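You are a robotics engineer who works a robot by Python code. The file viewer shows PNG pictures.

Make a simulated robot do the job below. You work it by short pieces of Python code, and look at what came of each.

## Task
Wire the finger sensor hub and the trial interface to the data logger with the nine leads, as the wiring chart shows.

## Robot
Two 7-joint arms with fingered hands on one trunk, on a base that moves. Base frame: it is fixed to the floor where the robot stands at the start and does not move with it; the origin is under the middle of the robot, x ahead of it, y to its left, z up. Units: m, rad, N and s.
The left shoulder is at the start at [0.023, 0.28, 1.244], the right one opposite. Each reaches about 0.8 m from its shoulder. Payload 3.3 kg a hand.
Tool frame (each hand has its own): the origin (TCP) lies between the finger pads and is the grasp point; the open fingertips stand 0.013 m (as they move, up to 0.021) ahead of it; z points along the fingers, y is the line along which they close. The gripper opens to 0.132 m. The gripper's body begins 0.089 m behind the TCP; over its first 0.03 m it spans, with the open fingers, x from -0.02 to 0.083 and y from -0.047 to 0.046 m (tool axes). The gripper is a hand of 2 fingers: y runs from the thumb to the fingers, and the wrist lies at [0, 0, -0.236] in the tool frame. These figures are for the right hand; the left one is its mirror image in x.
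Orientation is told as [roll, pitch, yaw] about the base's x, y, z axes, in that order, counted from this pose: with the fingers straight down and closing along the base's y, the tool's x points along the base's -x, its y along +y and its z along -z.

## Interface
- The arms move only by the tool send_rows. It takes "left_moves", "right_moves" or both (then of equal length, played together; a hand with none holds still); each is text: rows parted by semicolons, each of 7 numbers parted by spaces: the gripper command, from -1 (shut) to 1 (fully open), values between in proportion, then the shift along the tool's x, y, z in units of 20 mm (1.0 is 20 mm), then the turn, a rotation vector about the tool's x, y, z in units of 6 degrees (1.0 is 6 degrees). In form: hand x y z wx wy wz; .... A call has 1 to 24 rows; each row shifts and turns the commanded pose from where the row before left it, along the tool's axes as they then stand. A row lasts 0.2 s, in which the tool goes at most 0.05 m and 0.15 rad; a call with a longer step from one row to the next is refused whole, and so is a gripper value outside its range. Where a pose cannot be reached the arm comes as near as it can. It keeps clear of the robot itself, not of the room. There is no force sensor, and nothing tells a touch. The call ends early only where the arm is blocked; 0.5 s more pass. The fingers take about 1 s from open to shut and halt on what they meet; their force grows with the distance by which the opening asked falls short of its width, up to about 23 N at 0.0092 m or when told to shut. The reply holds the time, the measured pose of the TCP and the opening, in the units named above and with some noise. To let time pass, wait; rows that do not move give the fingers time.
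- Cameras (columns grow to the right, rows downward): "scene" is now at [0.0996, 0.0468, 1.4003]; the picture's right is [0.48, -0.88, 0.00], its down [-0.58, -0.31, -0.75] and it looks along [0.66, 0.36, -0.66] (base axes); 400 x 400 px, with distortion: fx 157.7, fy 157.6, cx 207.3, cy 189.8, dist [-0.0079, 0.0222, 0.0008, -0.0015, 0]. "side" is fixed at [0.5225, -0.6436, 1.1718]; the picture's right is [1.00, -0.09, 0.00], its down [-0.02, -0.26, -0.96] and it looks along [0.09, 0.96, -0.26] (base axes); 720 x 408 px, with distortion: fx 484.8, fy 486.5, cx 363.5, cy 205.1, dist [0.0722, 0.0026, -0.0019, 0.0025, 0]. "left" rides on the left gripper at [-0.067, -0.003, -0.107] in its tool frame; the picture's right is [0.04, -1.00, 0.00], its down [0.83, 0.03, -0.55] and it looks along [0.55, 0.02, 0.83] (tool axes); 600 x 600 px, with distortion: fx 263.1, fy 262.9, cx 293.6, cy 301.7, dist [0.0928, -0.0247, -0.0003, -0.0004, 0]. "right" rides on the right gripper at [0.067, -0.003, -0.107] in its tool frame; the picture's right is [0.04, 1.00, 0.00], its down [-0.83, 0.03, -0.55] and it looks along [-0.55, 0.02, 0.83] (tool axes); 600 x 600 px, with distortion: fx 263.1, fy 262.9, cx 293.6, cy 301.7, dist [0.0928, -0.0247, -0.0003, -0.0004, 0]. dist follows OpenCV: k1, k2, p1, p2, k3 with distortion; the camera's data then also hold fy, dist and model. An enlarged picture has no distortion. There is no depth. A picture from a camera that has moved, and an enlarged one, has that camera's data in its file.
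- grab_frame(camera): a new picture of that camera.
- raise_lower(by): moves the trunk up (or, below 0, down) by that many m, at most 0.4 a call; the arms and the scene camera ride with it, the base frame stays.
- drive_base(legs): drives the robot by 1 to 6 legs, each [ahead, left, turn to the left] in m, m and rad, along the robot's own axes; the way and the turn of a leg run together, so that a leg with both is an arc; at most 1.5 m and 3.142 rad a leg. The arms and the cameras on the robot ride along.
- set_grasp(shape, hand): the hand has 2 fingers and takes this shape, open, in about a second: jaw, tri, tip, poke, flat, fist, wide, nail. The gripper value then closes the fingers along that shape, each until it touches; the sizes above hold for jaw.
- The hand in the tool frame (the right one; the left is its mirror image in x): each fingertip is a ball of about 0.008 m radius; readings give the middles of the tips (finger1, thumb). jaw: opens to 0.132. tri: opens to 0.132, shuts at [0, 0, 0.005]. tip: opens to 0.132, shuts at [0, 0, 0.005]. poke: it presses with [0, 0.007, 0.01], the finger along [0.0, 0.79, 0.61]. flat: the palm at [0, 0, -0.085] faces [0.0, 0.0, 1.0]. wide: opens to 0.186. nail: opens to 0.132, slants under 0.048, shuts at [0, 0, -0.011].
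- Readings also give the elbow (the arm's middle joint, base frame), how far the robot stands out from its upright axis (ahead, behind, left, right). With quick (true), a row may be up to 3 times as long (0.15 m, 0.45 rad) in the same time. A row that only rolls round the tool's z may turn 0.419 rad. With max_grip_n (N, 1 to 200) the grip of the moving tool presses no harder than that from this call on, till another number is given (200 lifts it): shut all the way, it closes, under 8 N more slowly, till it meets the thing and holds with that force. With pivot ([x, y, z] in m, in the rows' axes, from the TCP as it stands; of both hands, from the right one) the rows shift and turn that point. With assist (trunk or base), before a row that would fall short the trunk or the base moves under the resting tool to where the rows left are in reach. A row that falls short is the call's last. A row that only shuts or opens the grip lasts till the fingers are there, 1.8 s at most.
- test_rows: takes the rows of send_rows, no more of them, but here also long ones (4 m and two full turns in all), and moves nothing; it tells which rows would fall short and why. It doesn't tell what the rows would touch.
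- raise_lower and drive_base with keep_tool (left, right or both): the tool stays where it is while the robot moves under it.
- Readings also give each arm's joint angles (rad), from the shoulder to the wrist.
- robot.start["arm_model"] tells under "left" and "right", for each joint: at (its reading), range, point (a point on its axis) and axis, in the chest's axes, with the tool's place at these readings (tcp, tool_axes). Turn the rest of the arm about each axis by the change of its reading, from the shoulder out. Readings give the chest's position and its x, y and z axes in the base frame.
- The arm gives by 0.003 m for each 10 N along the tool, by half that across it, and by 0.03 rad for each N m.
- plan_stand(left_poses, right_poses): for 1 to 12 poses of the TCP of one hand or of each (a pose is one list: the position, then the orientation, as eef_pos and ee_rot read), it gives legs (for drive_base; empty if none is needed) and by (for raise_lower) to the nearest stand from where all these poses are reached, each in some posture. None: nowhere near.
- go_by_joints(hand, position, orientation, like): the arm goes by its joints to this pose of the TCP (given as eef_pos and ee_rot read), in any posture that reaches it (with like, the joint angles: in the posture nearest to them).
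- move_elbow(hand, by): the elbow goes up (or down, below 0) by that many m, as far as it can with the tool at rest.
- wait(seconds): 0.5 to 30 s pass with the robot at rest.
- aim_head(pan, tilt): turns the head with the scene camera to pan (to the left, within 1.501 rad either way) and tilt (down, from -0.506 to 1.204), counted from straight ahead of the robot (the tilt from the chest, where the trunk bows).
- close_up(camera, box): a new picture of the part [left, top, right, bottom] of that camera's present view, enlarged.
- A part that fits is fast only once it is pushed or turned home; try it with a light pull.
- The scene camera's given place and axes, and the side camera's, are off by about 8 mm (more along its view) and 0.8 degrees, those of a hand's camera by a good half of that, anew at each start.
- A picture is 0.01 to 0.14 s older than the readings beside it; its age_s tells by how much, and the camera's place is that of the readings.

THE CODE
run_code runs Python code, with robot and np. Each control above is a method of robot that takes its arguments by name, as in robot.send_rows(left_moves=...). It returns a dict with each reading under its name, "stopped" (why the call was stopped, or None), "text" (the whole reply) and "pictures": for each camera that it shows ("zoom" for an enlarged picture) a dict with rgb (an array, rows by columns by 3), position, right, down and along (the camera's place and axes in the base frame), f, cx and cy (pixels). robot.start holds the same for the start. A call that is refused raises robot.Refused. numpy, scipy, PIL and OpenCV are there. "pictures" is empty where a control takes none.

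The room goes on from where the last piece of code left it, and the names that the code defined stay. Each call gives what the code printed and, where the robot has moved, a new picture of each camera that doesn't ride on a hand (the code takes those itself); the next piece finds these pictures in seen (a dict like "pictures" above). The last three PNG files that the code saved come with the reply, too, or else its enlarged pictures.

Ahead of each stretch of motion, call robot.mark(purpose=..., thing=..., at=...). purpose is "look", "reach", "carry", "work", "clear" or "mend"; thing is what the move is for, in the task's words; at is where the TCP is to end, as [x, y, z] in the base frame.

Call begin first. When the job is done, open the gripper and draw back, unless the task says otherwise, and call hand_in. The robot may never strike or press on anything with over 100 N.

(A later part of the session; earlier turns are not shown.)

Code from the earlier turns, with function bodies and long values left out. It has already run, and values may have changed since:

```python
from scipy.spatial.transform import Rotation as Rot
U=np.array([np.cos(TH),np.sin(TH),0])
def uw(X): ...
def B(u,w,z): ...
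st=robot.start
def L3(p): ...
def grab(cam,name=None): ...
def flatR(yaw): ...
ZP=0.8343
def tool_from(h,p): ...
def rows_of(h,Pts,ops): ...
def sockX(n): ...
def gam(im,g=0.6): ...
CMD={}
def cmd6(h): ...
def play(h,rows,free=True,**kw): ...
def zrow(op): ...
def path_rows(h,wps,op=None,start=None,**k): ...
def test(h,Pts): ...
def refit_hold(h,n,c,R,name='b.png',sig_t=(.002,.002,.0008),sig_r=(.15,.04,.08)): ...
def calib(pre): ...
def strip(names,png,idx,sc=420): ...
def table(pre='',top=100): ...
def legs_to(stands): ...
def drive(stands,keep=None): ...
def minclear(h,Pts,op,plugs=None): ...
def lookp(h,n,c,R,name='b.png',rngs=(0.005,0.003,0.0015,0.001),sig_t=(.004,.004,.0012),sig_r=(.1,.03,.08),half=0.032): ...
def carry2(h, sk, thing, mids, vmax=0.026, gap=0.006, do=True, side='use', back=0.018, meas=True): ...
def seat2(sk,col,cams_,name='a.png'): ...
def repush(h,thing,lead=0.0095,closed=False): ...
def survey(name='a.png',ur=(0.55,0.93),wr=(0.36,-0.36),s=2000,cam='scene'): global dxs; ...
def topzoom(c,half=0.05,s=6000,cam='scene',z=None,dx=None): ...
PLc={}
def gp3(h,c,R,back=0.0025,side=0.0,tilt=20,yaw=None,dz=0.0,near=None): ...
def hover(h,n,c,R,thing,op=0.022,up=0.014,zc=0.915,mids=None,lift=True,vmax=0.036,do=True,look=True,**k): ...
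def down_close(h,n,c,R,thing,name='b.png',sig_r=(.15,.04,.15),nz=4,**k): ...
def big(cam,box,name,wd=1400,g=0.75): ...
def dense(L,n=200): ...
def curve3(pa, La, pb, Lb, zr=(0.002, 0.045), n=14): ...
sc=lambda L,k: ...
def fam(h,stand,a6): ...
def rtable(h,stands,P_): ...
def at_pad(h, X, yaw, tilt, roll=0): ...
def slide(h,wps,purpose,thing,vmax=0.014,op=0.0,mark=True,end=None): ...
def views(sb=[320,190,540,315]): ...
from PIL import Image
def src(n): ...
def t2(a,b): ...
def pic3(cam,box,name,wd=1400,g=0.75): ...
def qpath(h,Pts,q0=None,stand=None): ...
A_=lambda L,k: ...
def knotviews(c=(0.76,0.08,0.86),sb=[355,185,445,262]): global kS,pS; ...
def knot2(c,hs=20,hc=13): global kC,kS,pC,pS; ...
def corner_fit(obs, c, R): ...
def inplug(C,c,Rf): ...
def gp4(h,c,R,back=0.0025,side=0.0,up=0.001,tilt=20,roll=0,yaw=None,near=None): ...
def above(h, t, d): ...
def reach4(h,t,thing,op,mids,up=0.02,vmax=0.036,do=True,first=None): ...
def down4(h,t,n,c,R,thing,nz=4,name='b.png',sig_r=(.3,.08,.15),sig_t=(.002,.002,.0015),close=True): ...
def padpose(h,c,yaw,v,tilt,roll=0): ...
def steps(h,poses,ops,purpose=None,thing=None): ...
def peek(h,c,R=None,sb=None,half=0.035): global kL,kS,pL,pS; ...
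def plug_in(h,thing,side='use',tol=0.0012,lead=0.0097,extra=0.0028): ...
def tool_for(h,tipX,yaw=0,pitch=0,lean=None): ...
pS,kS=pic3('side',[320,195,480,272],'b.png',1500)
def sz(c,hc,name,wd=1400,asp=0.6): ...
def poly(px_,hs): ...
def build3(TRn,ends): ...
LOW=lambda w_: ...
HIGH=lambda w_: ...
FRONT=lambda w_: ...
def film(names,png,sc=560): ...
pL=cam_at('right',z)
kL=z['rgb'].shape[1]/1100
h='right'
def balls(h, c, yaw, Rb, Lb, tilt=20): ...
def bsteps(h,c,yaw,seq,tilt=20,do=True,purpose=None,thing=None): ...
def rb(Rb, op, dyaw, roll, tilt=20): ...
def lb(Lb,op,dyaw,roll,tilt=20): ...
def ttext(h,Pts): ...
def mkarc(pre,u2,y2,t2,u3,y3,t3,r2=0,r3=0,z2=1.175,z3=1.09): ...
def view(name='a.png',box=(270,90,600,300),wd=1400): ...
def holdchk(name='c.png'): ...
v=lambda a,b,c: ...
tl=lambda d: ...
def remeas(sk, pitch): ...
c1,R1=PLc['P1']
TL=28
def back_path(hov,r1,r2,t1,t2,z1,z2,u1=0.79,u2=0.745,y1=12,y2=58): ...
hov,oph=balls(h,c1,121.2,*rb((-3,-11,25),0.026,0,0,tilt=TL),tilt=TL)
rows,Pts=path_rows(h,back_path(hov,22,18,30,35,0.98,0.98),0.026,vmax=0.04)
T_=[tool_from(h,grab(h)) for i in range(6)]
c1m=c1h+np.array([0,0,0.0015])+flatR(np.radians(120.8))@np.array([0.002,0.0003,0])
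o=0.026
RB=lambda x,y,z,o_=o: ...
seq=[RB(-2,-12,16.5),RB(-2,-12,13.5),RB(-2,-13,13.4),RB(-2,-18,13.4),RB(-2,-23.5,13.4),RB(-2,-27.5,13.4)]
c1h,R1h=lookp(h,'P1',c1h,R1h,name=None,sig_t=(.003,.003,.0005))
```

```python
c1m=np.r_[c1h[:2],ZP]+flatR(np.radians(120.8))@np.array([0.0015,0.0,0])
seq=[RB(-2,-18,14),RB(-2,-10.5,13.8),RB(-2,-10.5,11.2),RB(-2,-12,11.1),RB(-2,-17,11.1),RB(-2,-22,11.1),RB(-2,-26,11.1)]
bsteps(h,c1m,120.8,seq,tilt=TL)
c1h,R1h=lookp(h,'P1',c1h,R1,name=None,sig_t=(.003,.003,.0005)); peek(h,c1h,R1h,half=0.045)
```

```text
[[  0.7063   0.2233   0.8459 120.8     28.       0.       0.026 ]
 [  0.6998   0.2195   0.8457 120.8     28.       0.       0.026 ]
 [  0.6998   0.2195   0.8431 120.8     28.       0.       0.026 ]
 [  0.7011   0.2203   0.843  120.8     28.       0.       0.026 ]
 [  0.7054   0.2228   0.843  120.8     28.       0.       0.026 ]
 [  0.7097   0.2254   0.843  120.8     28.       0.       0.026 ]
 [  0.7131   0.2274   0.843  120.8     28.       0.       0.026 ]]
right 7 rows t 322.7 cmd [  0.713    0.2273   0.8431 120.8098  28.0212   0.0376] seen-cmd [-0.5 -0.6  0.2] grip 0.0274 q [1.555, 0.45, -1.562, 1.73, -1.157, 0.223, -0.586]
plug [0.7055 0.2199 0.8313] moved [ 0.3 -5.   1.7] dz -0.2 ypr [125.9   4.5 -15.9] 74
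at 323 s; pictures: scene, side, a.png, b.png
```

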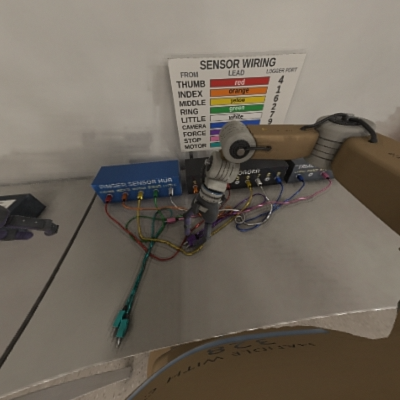

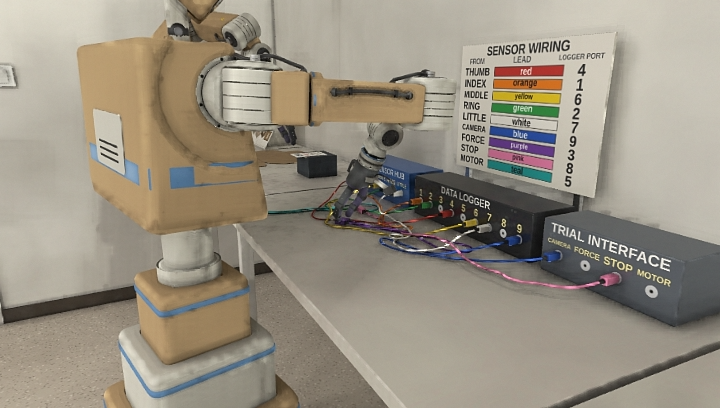

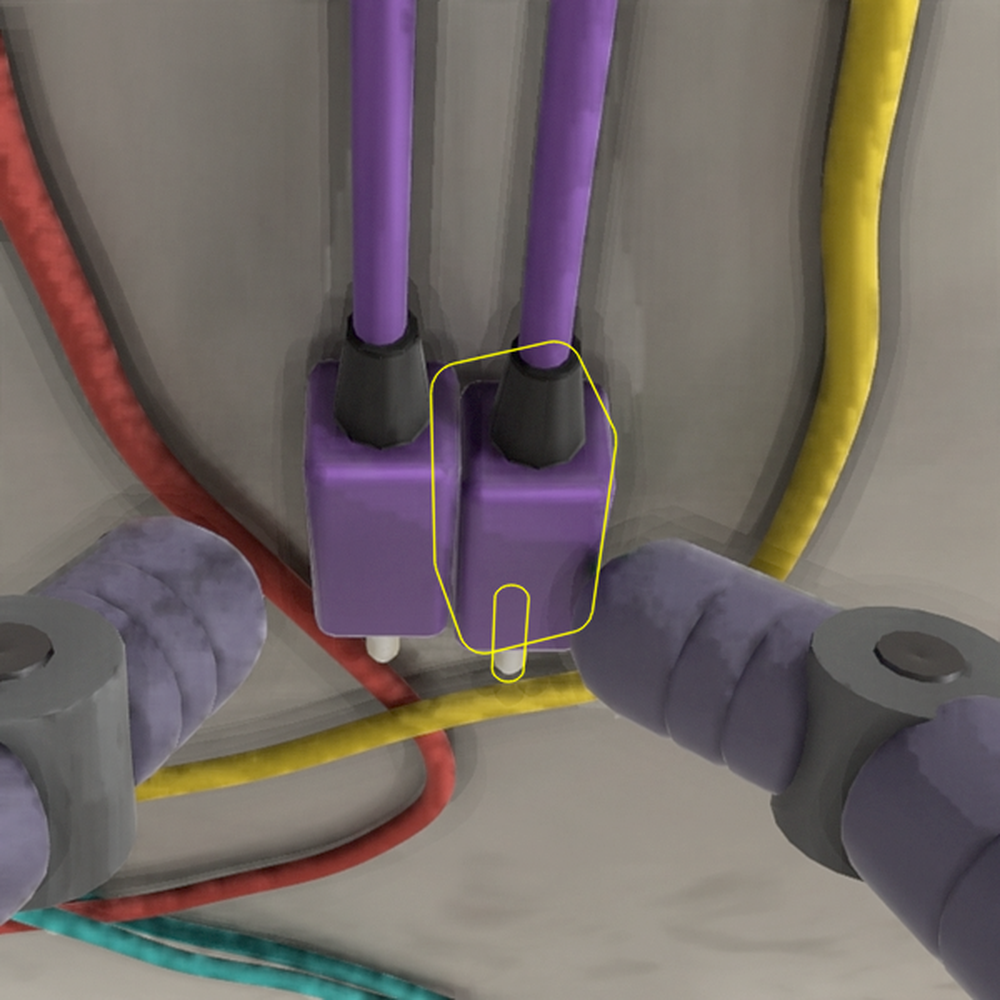

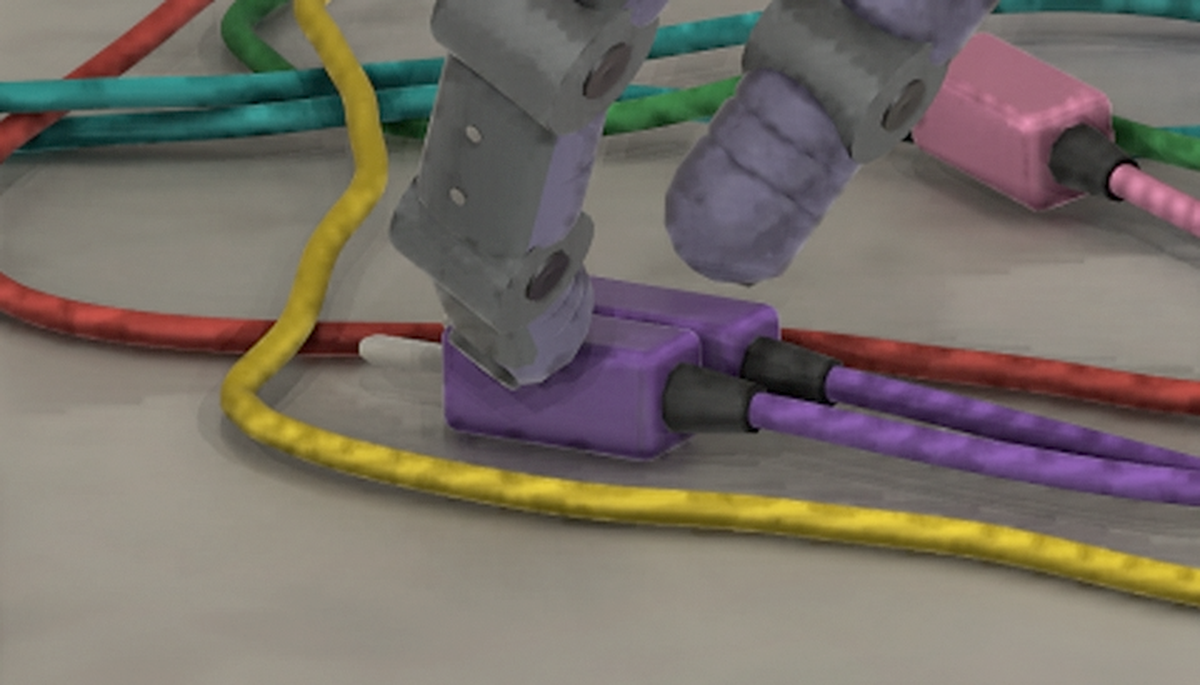

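```python
Rf=flatR(np.radians(121))
c1g=np.r_[c1m[:2],ZP-0.001]+Rf@np.array([0,0.002,0])
c1h,R1h=lookp(h,'P1',c1g,Rf,name='c.png',rngs=(0.002,0.0015,0.001),sig_t=(.002,.002,.0004),sig_r=(.02,.02,.04))
c0=np.r_[c1h[:2],ZP]
p1=curve3(pL,A_([(545,355),(550,280),(560,200),(572,100),(585,10)],kL),pS,A_([(755,412),(900,438),(1050,465),(1190,485)],kS),zr=(0.001,0.025),n=7); print(inplug(p1,c0,Rf))
p2=curve3(pL,A_([(381,335),(381,200),(383,10)],kL),pS,A_([(832,385),(950,410),(1080,440),(1190,468)],kS),zr=(0.001,0.025),n=7); print(inplug(p2,c0,Rf))
ye=curve3(pL,A_([(600,690),(700,660),(775,570),(830,440),(852,330),(850,200),(880,20)],kL),pS,A_([(235,390),(290,440),(400,478),(550,508),(750,520),(950,545),(1190,590)],kS),zr=(0.001,0.025),n=7); print(inplug(ye,c0,Rf))
Image.fromarray(gam(grab(h)['rgb'],0.7)).resize((1000,1000),Image.LANCZOS).save('b.png')
```

```text
plug [0.7025 0.2224 0.8305] moved [-0.3 -2.7 -0. ] dz -1.0 ypr [124.7   0.5   0. ] 70
[[-23.5  -1.5  -0.4   0.6]
 [-29.7  -2.2  -0.4   0.5]
 [-35.   -2.5  -0.7   0.6]
 [-40.1  -2.7  -0.7   0.3]
 [-44.7  -3.   -0.7   0.6]
 [-48.8  -3.2  -1.    0.7]
 [-52.7  -3.3  -1.    0.5]]
[[-25.4 -14.2  -0.1   0.7]
 [-30.7 -14.4  -0.4   0.2]
 [-35.6 -14.6  -0.7   0.2]
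 [-40.  -14.7  -1.    0.7]
 [-44.4 -14.9  -1.    0.5]
 [-48.1 -15.   -1.3   0.2]
 [-51.6 -15.1  -1.6   0.6]]
[[ 38.   13.8  -4.    0.3]
 [ 25.   24.7  -3.4   1.2]
 [  5.8  27.2  -4.9   0.4]
 [-12.2  25.7  -5.5   0.6]
 [-27.8  21.6  -5.2   0.8]
 [-40.   17.2  -5.2   0.1]
 [-49.9  15.8  -5.2   0.4]]
at 323 s; pictures: c.png, b.png
```

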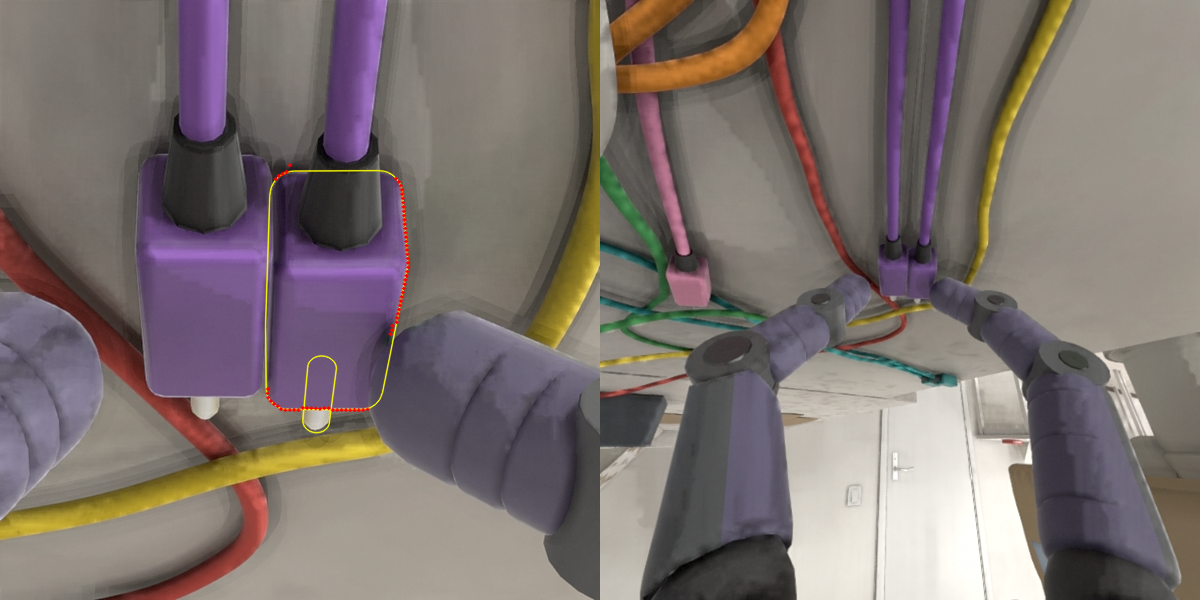

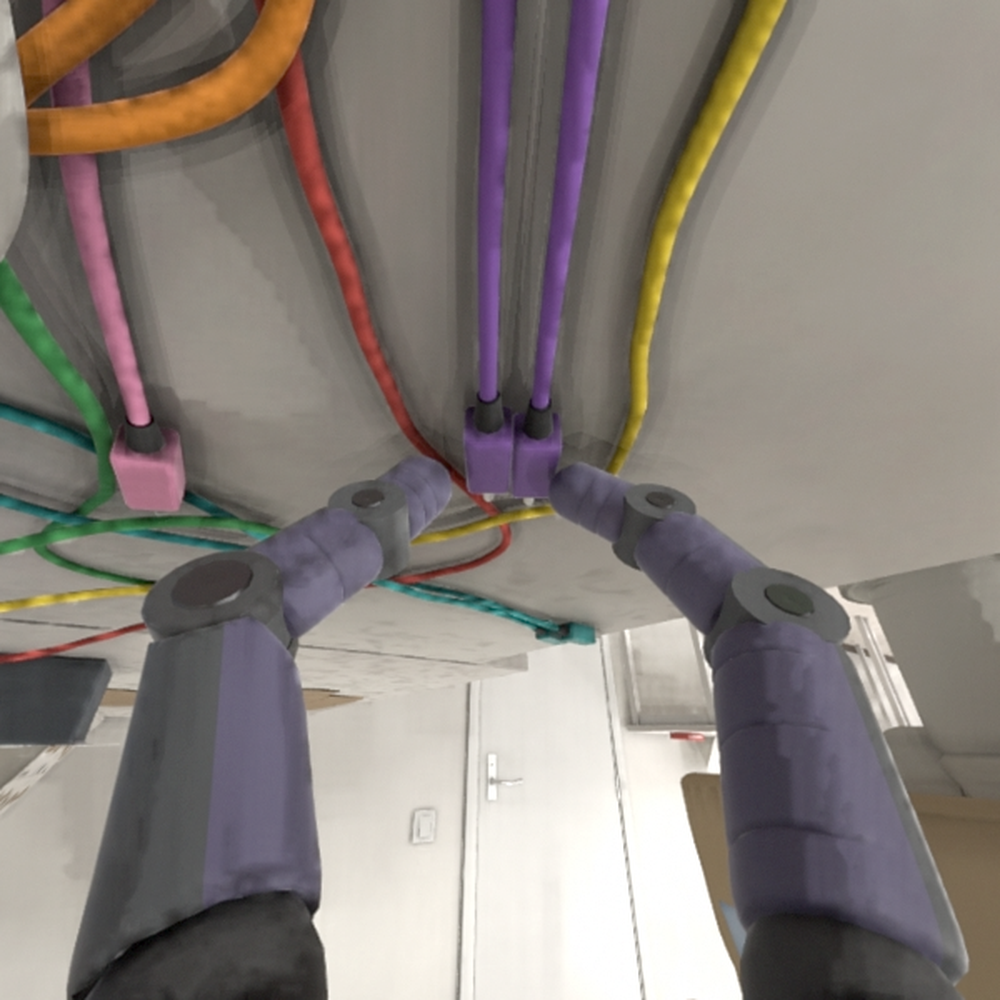

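```python
LB=lambda x,y,z,o_,r_=0,dy=0:lb((x,y,z),o_,dy,r_,tilt=TL)
seq=[LB(-6,13,18,0.020,1),LB(-22,2,19,0.011,3),LB(-35,-5.3,14,0.006,5),LB(-37,-5.8,7.5,0.006,5),LB(-37,-6,4.0,0.006,5),LB(-37,-6,4.0,0.006,5)]
robot.mark(purpose='reach',thing='purple lead',at=L3(B(*balls(h,c0,121,*seq[-1],tilt=TL)[0][:3])))
bsteps(h,c0,121,seq,tilt=TL); play(h,[zrow(0.0005)]*2)
peek(h,c0+Rf@np.array([-0.03,-0.012,0]),None,half=0.045)
```

```text
[[  0.7131   0.2205   0.8496 121.      28.       1.       0.02  ]
 [  0.7269   0.2103   0.8502 121.      28.       3.       0.011 ]
 [  0.7377   0.2018   0.8448 121.      28.       5.       0.006 ]
 [  0.7391   0.2004   0.8383 121.      28.       5.       0.006 ]
 [  0.7393   0.2005   0.8348 121.      28.       5.       0.006 ]
 [  0.7393   0.2005   0.8348 121.      28.       5.       0.006 ]]
right 6 rows t 324.2 cmd [  0.7394   0.2003   0.8351 120.9511  28.0098   4.9696] seen-cmd [ 0.3 -0.6  0.9] grip 0.0049 q [1.585, 0.433, -1.628, 1.513, -1.216, 0.387, -0.787]
right 2 rows t 325.3 cmd [  0.7394   0.2003   0.8354 120.943   28.0168   4.9371] seen-cmd [0.3 0.1 0.8] grip 0.0 q [1.585, 0.431, -1.628, 1.513, -1.215, 0.387, -0.787]
at 327 s; pictures: scene, side, a.png, b.png
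```

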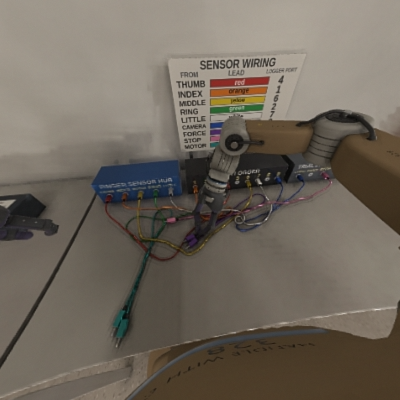

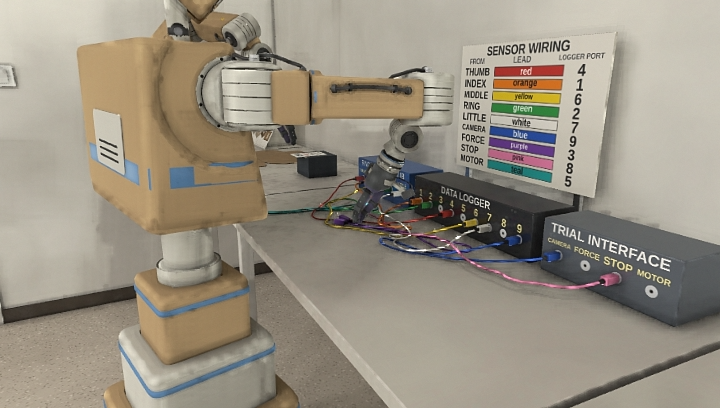

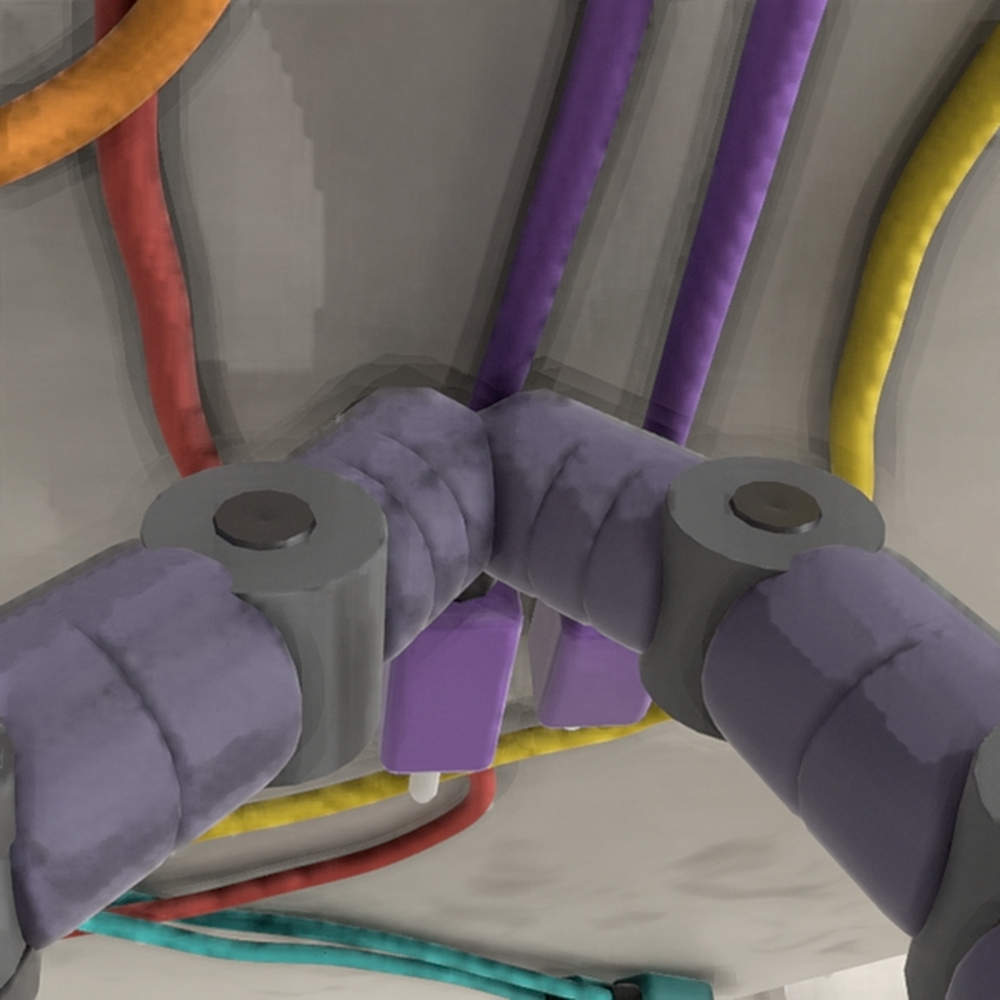

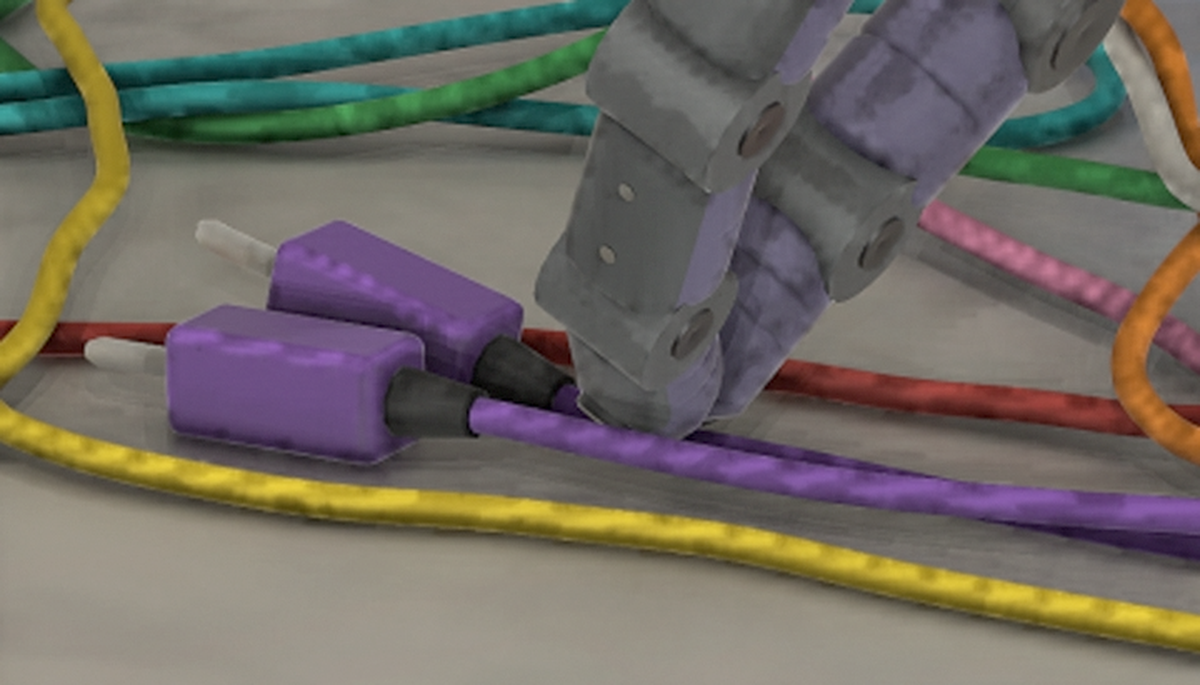

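```python
a=cmd6(h); mv_=lambda x,y,z=0:np.r_[uw(Rf@np.array([x,y,z])/1000),0,0,0]
ps=[a+mv_(-1,-5,-0.2),a+mv_(-8,-11,-0.2),a+mv_(-20,-14,-0.2),a+mv_(-33,-14,-0.2),a+mv_(-42,-14,-0.2)]
steps(h,ps,[0.0005]*5,'work','purple lead')
peek(h,c0+Rf@np.array([-0.045,-0.016,0]),None,half=0.06)
```

```text
right 5 rows t 328.8 cmd [  0.7731   0.172    0.8351 120.9349  28.0584   4.9228] seen-cmd [ 0.2  1.5 -0.1] grip 0.0 q [1.62, 0.442, -1.691, 1.349, -1.241, 0.483, -0.956]
at 331 s; pictures: scene, side, a.png, b.png
```

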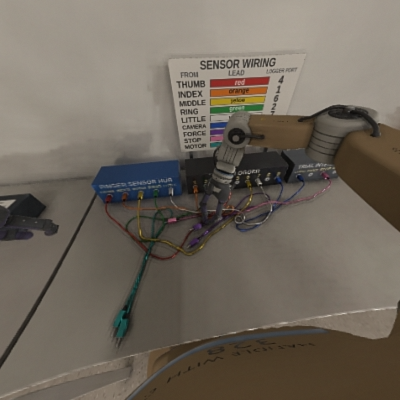

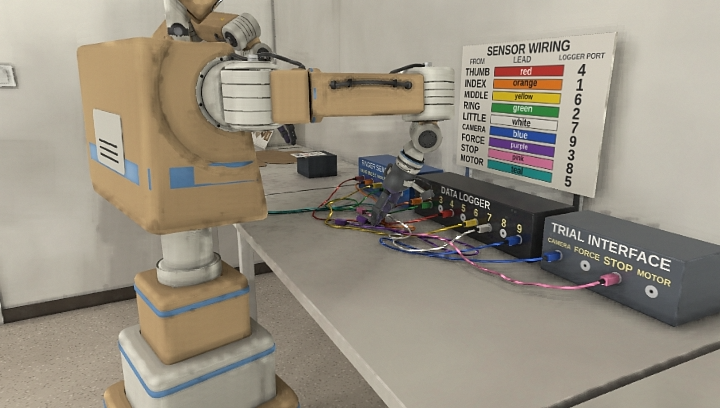

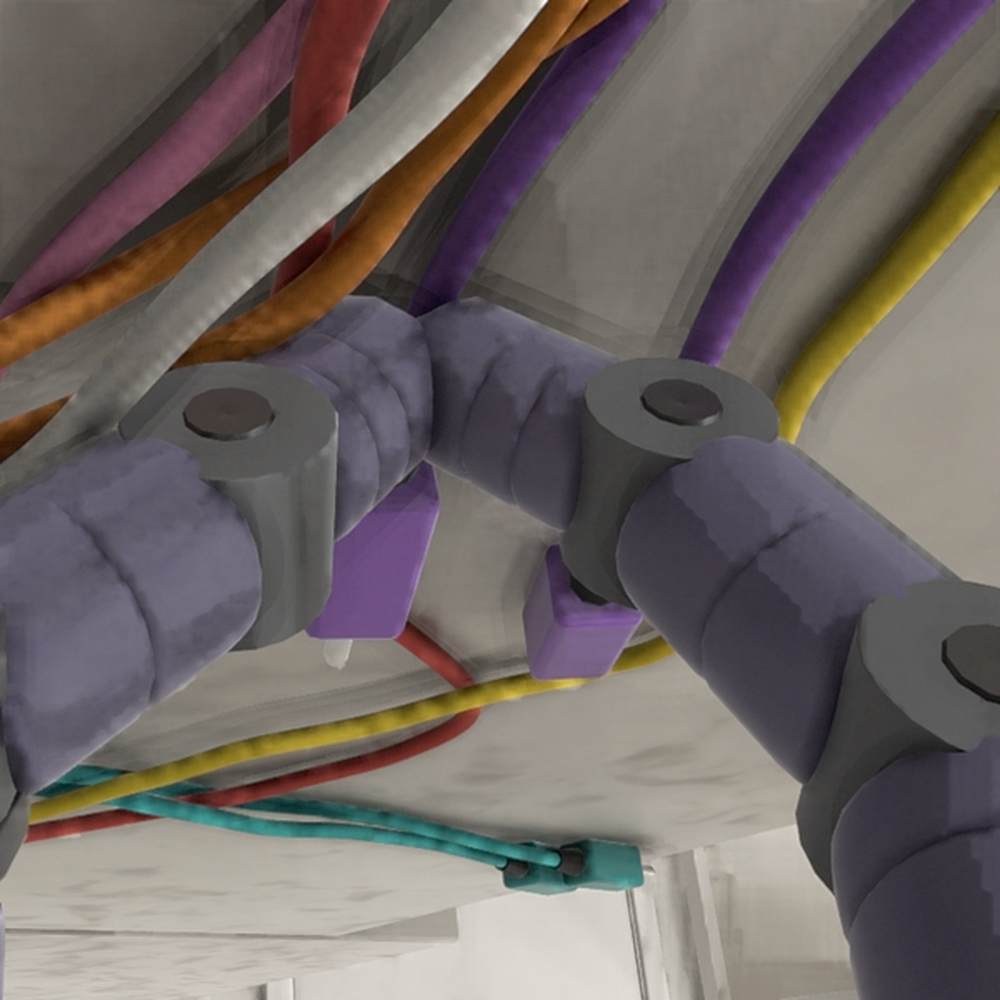

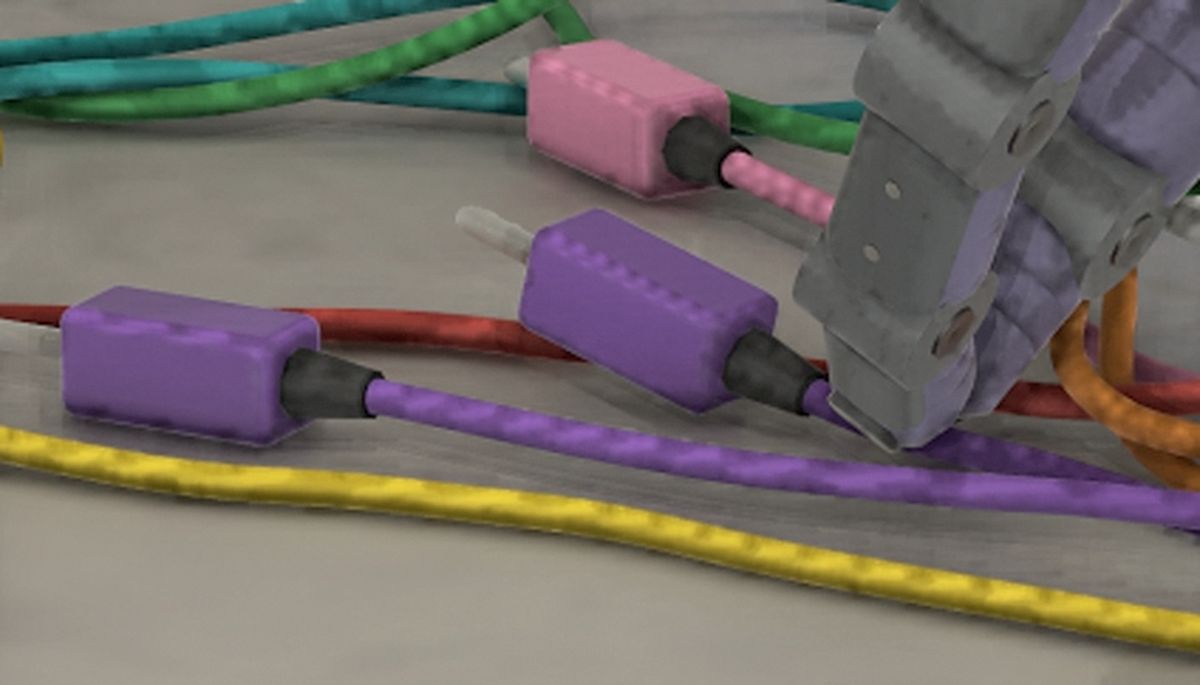

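```python
a=cmd6(h); TL=30
hov=balls(h,c0,123,*lb((-4,18,17),0.020,0,0,tilt=TL),tilt=TL)[0]
tgt=balls(h,c0,123,*lb((-4,18,2),0.020,0,0,tilt=TL),tilt=TL)[0]
ps=[a+mv_(0,0,3),a+mv_(6,3,18),a+(hov-a)*0.42+[0,0,0.018,0,0,0],a+(hov-a)*0.8+[0,0,0.012,0,0,0],hov,hov]
robot.mark(purpose='reach',thing='purple lead',at=L3(B(*tgt[:3])))
steps(h,ps,[0.006,0.006,0.014,0.020,0.020,0.020])
c1h,R1h=lookp(h,'P1',c1h+Rf@np.array([0.002,0,0]),flatR(np.radians(123)),name='c.png',sig_t=(.004,.004,.0006),sig_r=(.03,.03,.08)); peek(h,c1h,R1h,half=0.05)
```

```text
right 6 rows t 332.4 cmd [  0.7073   0.2196   0.8488 123.0214  29.9149  -0.0044] seen-cmd [-2.3  0.1 -0.2] grip 0.019 q [1.578, 0.489, -1.583, 1.765, -1.129, 0.272, -0.614]
plug [0.7012 0.2204 0.83  ] moved [-0.2 -3.7 -0.5] dz -1.5 ypr [124.2   0.9  -0.1] 137
at 332 s; pictures: scene, side, c.png, a.png, b.png
```

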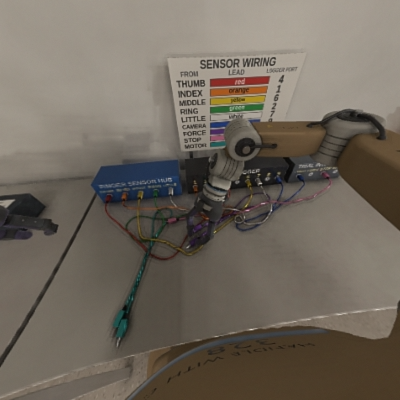

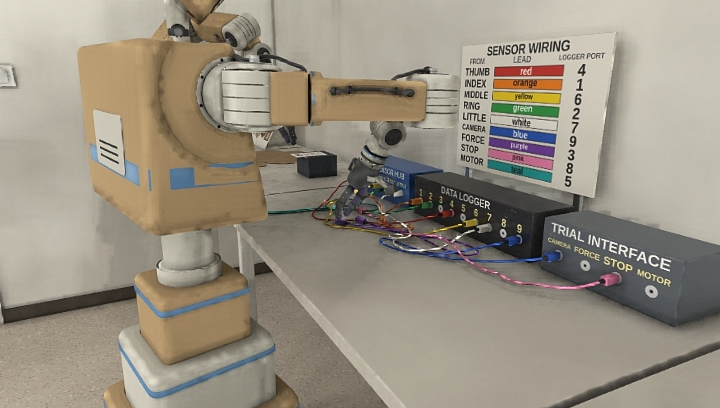

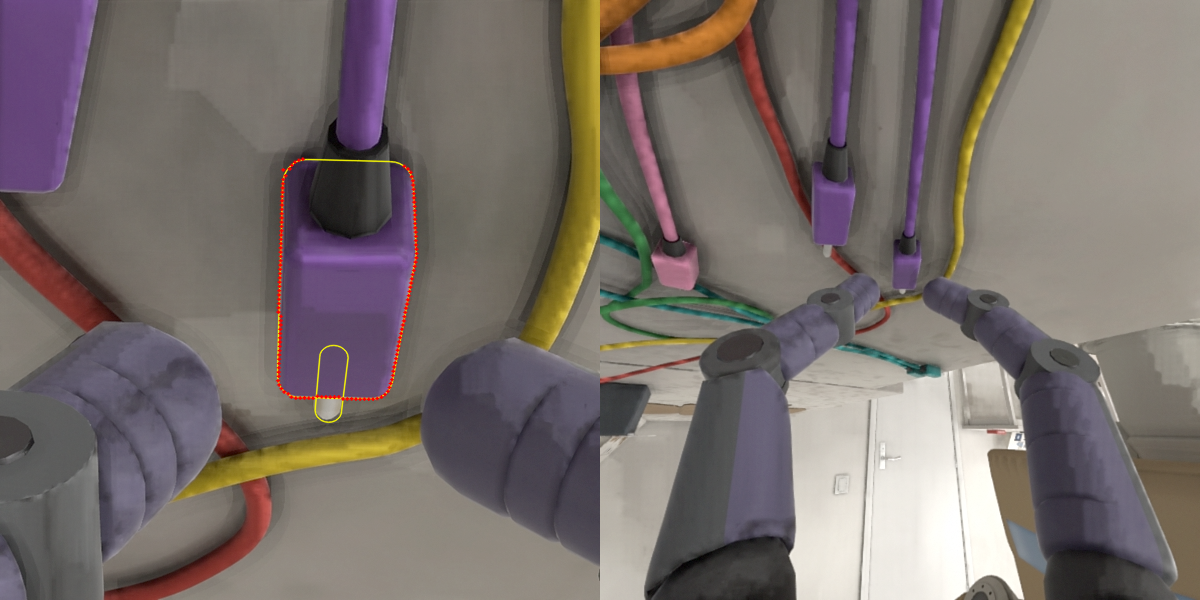

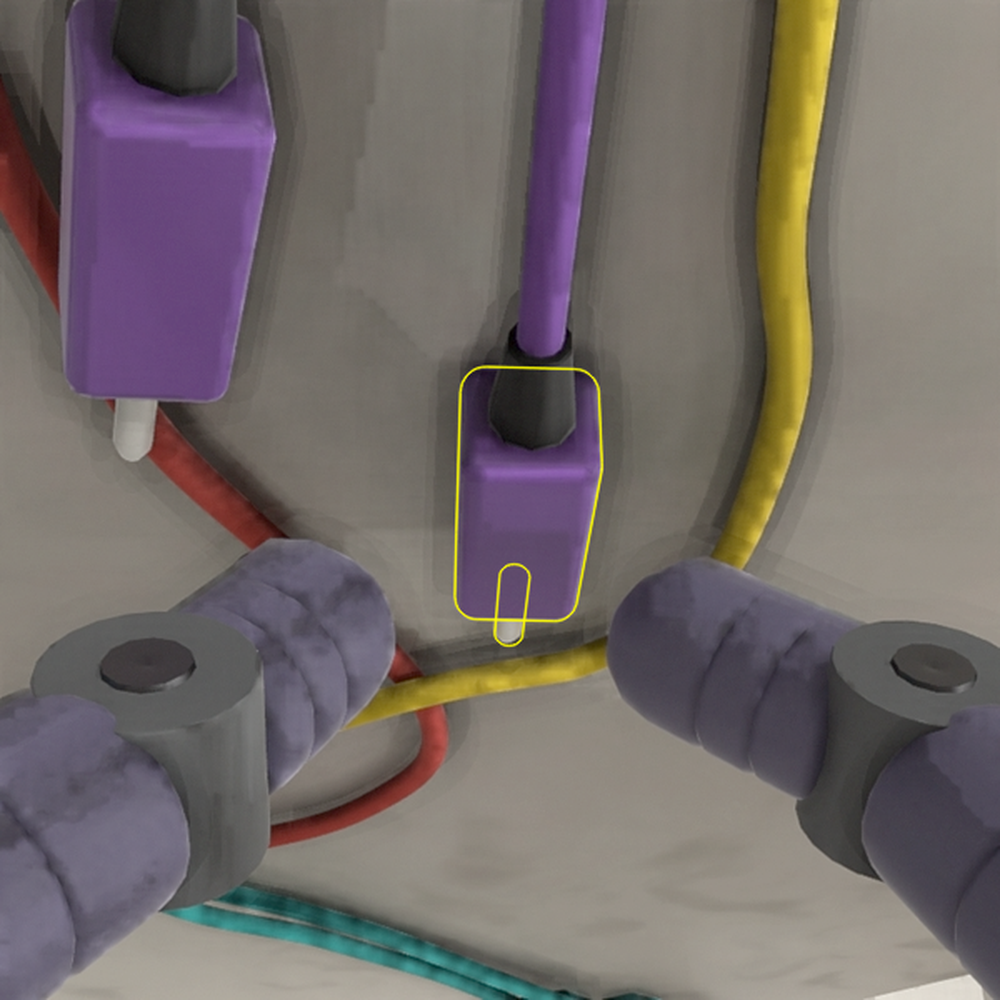

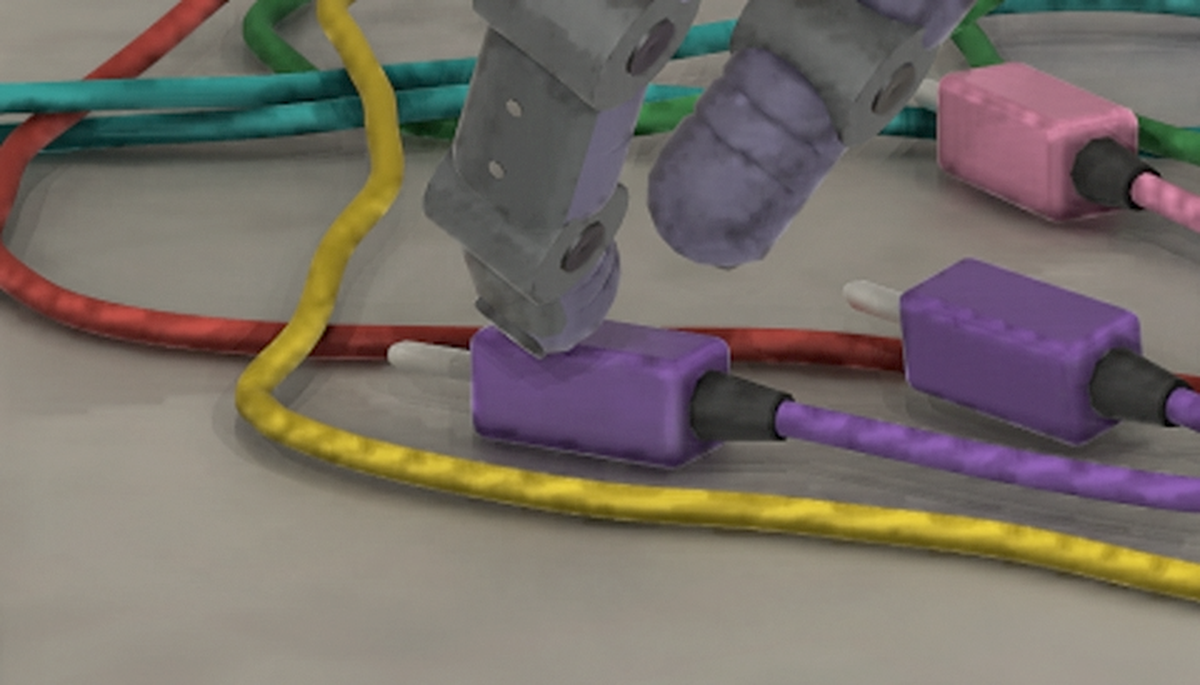

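```python
c0=np.r_[c1h[:2],ZP]+flatR(np.radians(124.2))@np.array([0.001,0,0])
seq=[lb((-3.5,16.6,9),0.020,0,0,tilt=TL),lb((-3.5,16.3,3),0.020,0,0,tilt=TL),lb((-3.5,16.3,1.8),0.020,0,0,tilt=TL)]
ps=np.array([balls(h,c0,124.2,*s,tilt=TL)[0] for s in seq])
play(h,rows_of(h,np.vstack([cmd6(h),ps]),[0.020]*3)+[zrow(0.020)]+[zrow(0)]*3)
print(refit_hold(h,'P1',c1h+flatR(np.radians(124.2))@np.array([0,-0.0015,0.0005]),R1h,name='c.png'))
```

```text
right 7 rows t 334.3 cmd [  0.7079   0.2199   0.8342 124.2014  29.9539  -0.0423] seen-cmd [1.5 0.1 1.9] grip 0.0098 q [1.55, 0.478, -1.604, 1.73, -1.112, 0.264, -0.667]
held P1 ypr [123.8   0.3  -0.2] dz -1.48 pad in plug frame [-1.4  0.2  1.8] 69
True
at 334 s; pictures: scene, side, c.png
```

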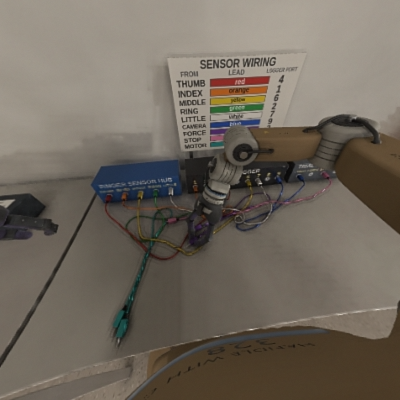

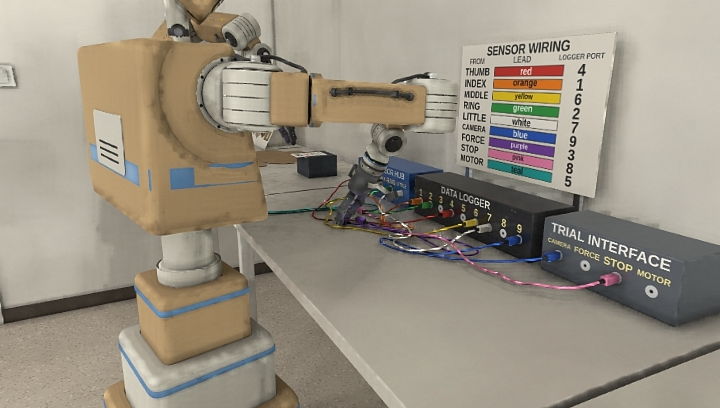

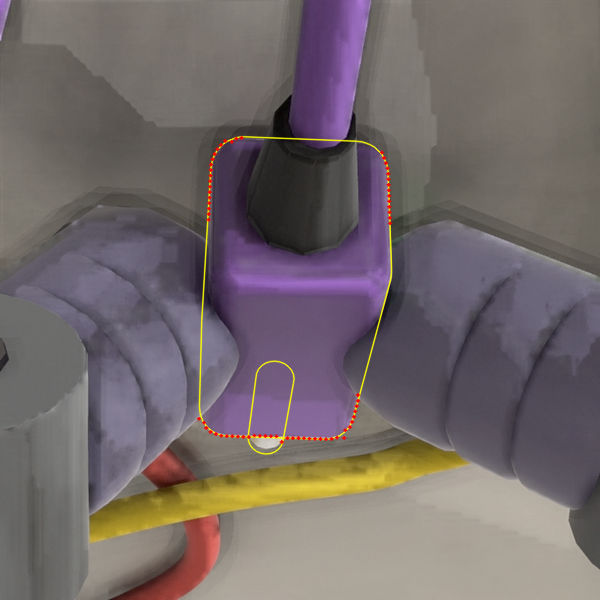

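```python
pre=tool_for(h,sockX('FORCE')-0.006*U); print(pre.round(3)); a=cmd6(h)
def mkarcP(pre): return [np.r_[a[0]-0.001,a[1]+0.003,0.868,122,31,0],np.r_[0.725,0.22,1.02,92,45,10],np.r_[0.77,0.10,1.17,52,58,25],np.r_[0.79,pre[1]+0.13,1.085,10,50,30],np.r_[0.832,pre[1]+0.02,0.925,pre[3]+1,pre[4]+8,3],pre-[0.012,0,-0.001,0,0,0],pre]
arc=mkarcP(pre); rows,Pts=path_rows(h,arc,0.0,vmax=0.028); print(len(rows),minclear(h,Pts,0.011)); k=int(np.argmax(Pts[:,2])); print(k)
if test(h,Pts):
    robot.mark(purpose='carry',thing='purple lead',at=L3(B(*pre[:3]))); play(h,rows[:k]); view('a.png',(290,110,560,280)); holdchk()
```

```text
[ 0.878 -0.289  0.869  0.376 29.677 -0.08 ]
36 {'box': 26.7, 'CAMERA': 17.7}
15
right 15 rows t 338.4 cmd [ 0.7704  0.0978  1.1694 51.4401 57.9685 25.2647] seen-cmd [ 0.4 -0.4 -1.8] grip 0.0096 q [1.745, 1.197, -0.906, 2.011, -1.098, 0.599, 0.367]
held P1 ypr [64.1 37.1 15.9] dz 336.71 pad in plug frame [-2.2  0.2  2.5] 76
slip mm [-0.9 -0.   0.9] turn [ 0.2 -7.2  1. ]
at 339 s; pictures: scene, side, a.png, c.png
```

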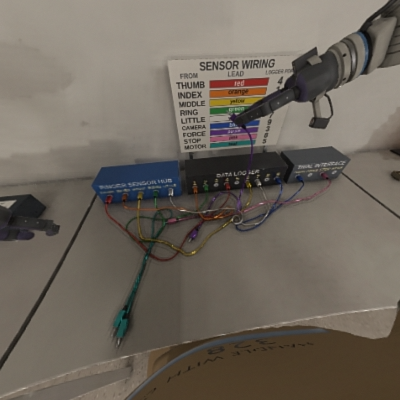

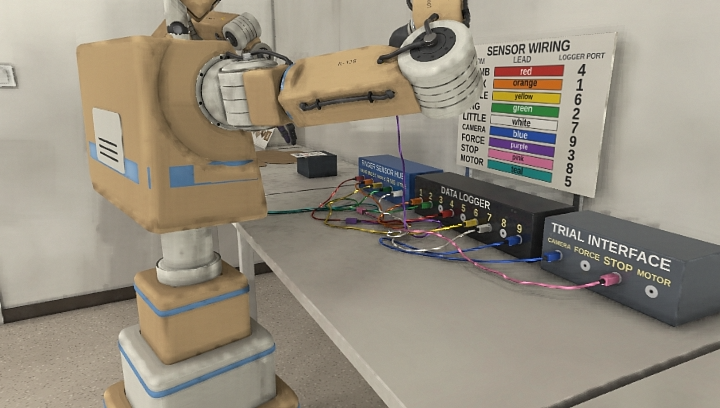

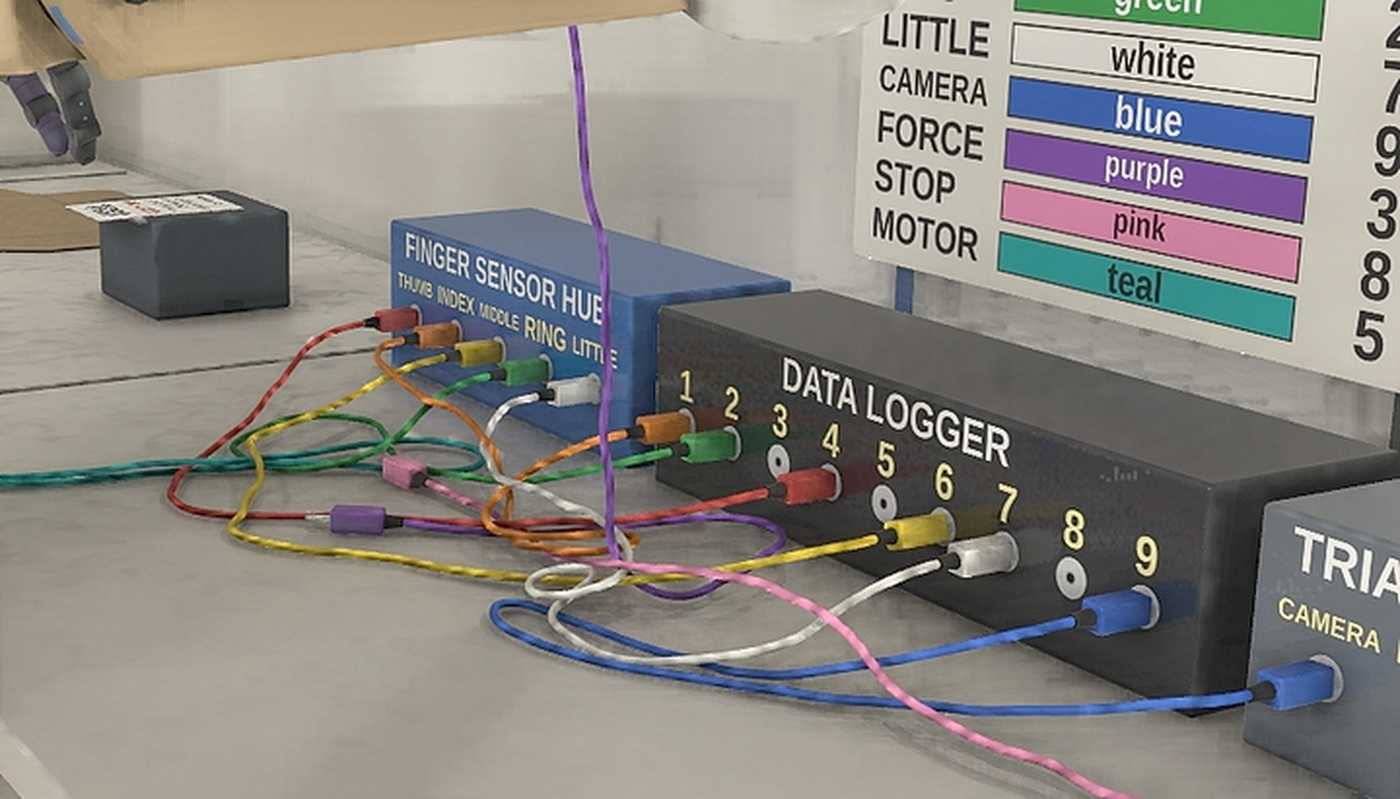

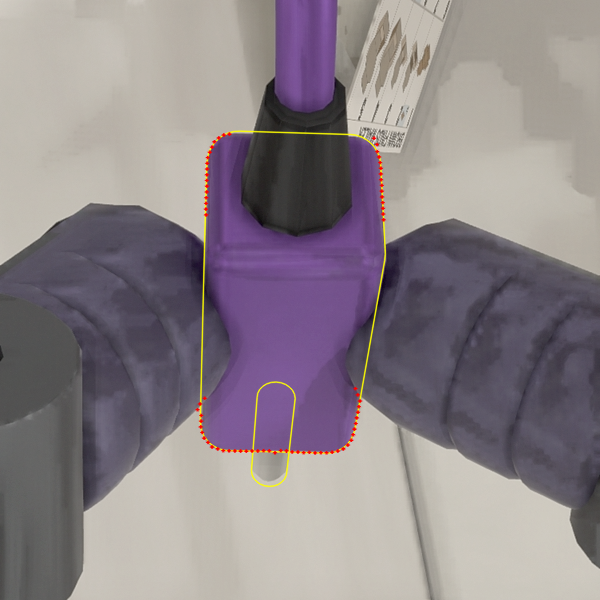

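```python
pre=tool_for(h,sockX('FORCE')-0.006*U); arc=mkarcP(pre)
rows,Pts=path_rows(h,arc[3:],0.0,vmax=0.028); print(len(rows),pre.round(3))
if test(h,Pts):
    play(h,rows[:14]); view('a.png',(290,110,680,320)); holdchk()
```

```text
21 [ 0.877 -0.289  0.869 -0.719 22.46  -0.002]
right 14 rows t 342.6 cmd [ 0.8079 -0.2262  1.0076  3.6673 41.0734 17.1539] seen-cmd [ 1.3 -1.5 -0.7] grip 0.0096 q [1.571, 1.887, -1.129, 1.974, -1.157, 0.278, 0.271]
held P1 ypr [ 4.8 32.1 15.6] dz 174.19 pad in plug frame [-2.5  0.   2.3] 80
slip mm [-1.   0.1 -0.5] turn [ -0.6 -13.6  -2.5]
at 344 s; pictures: scene, side, a.png, c.png
```

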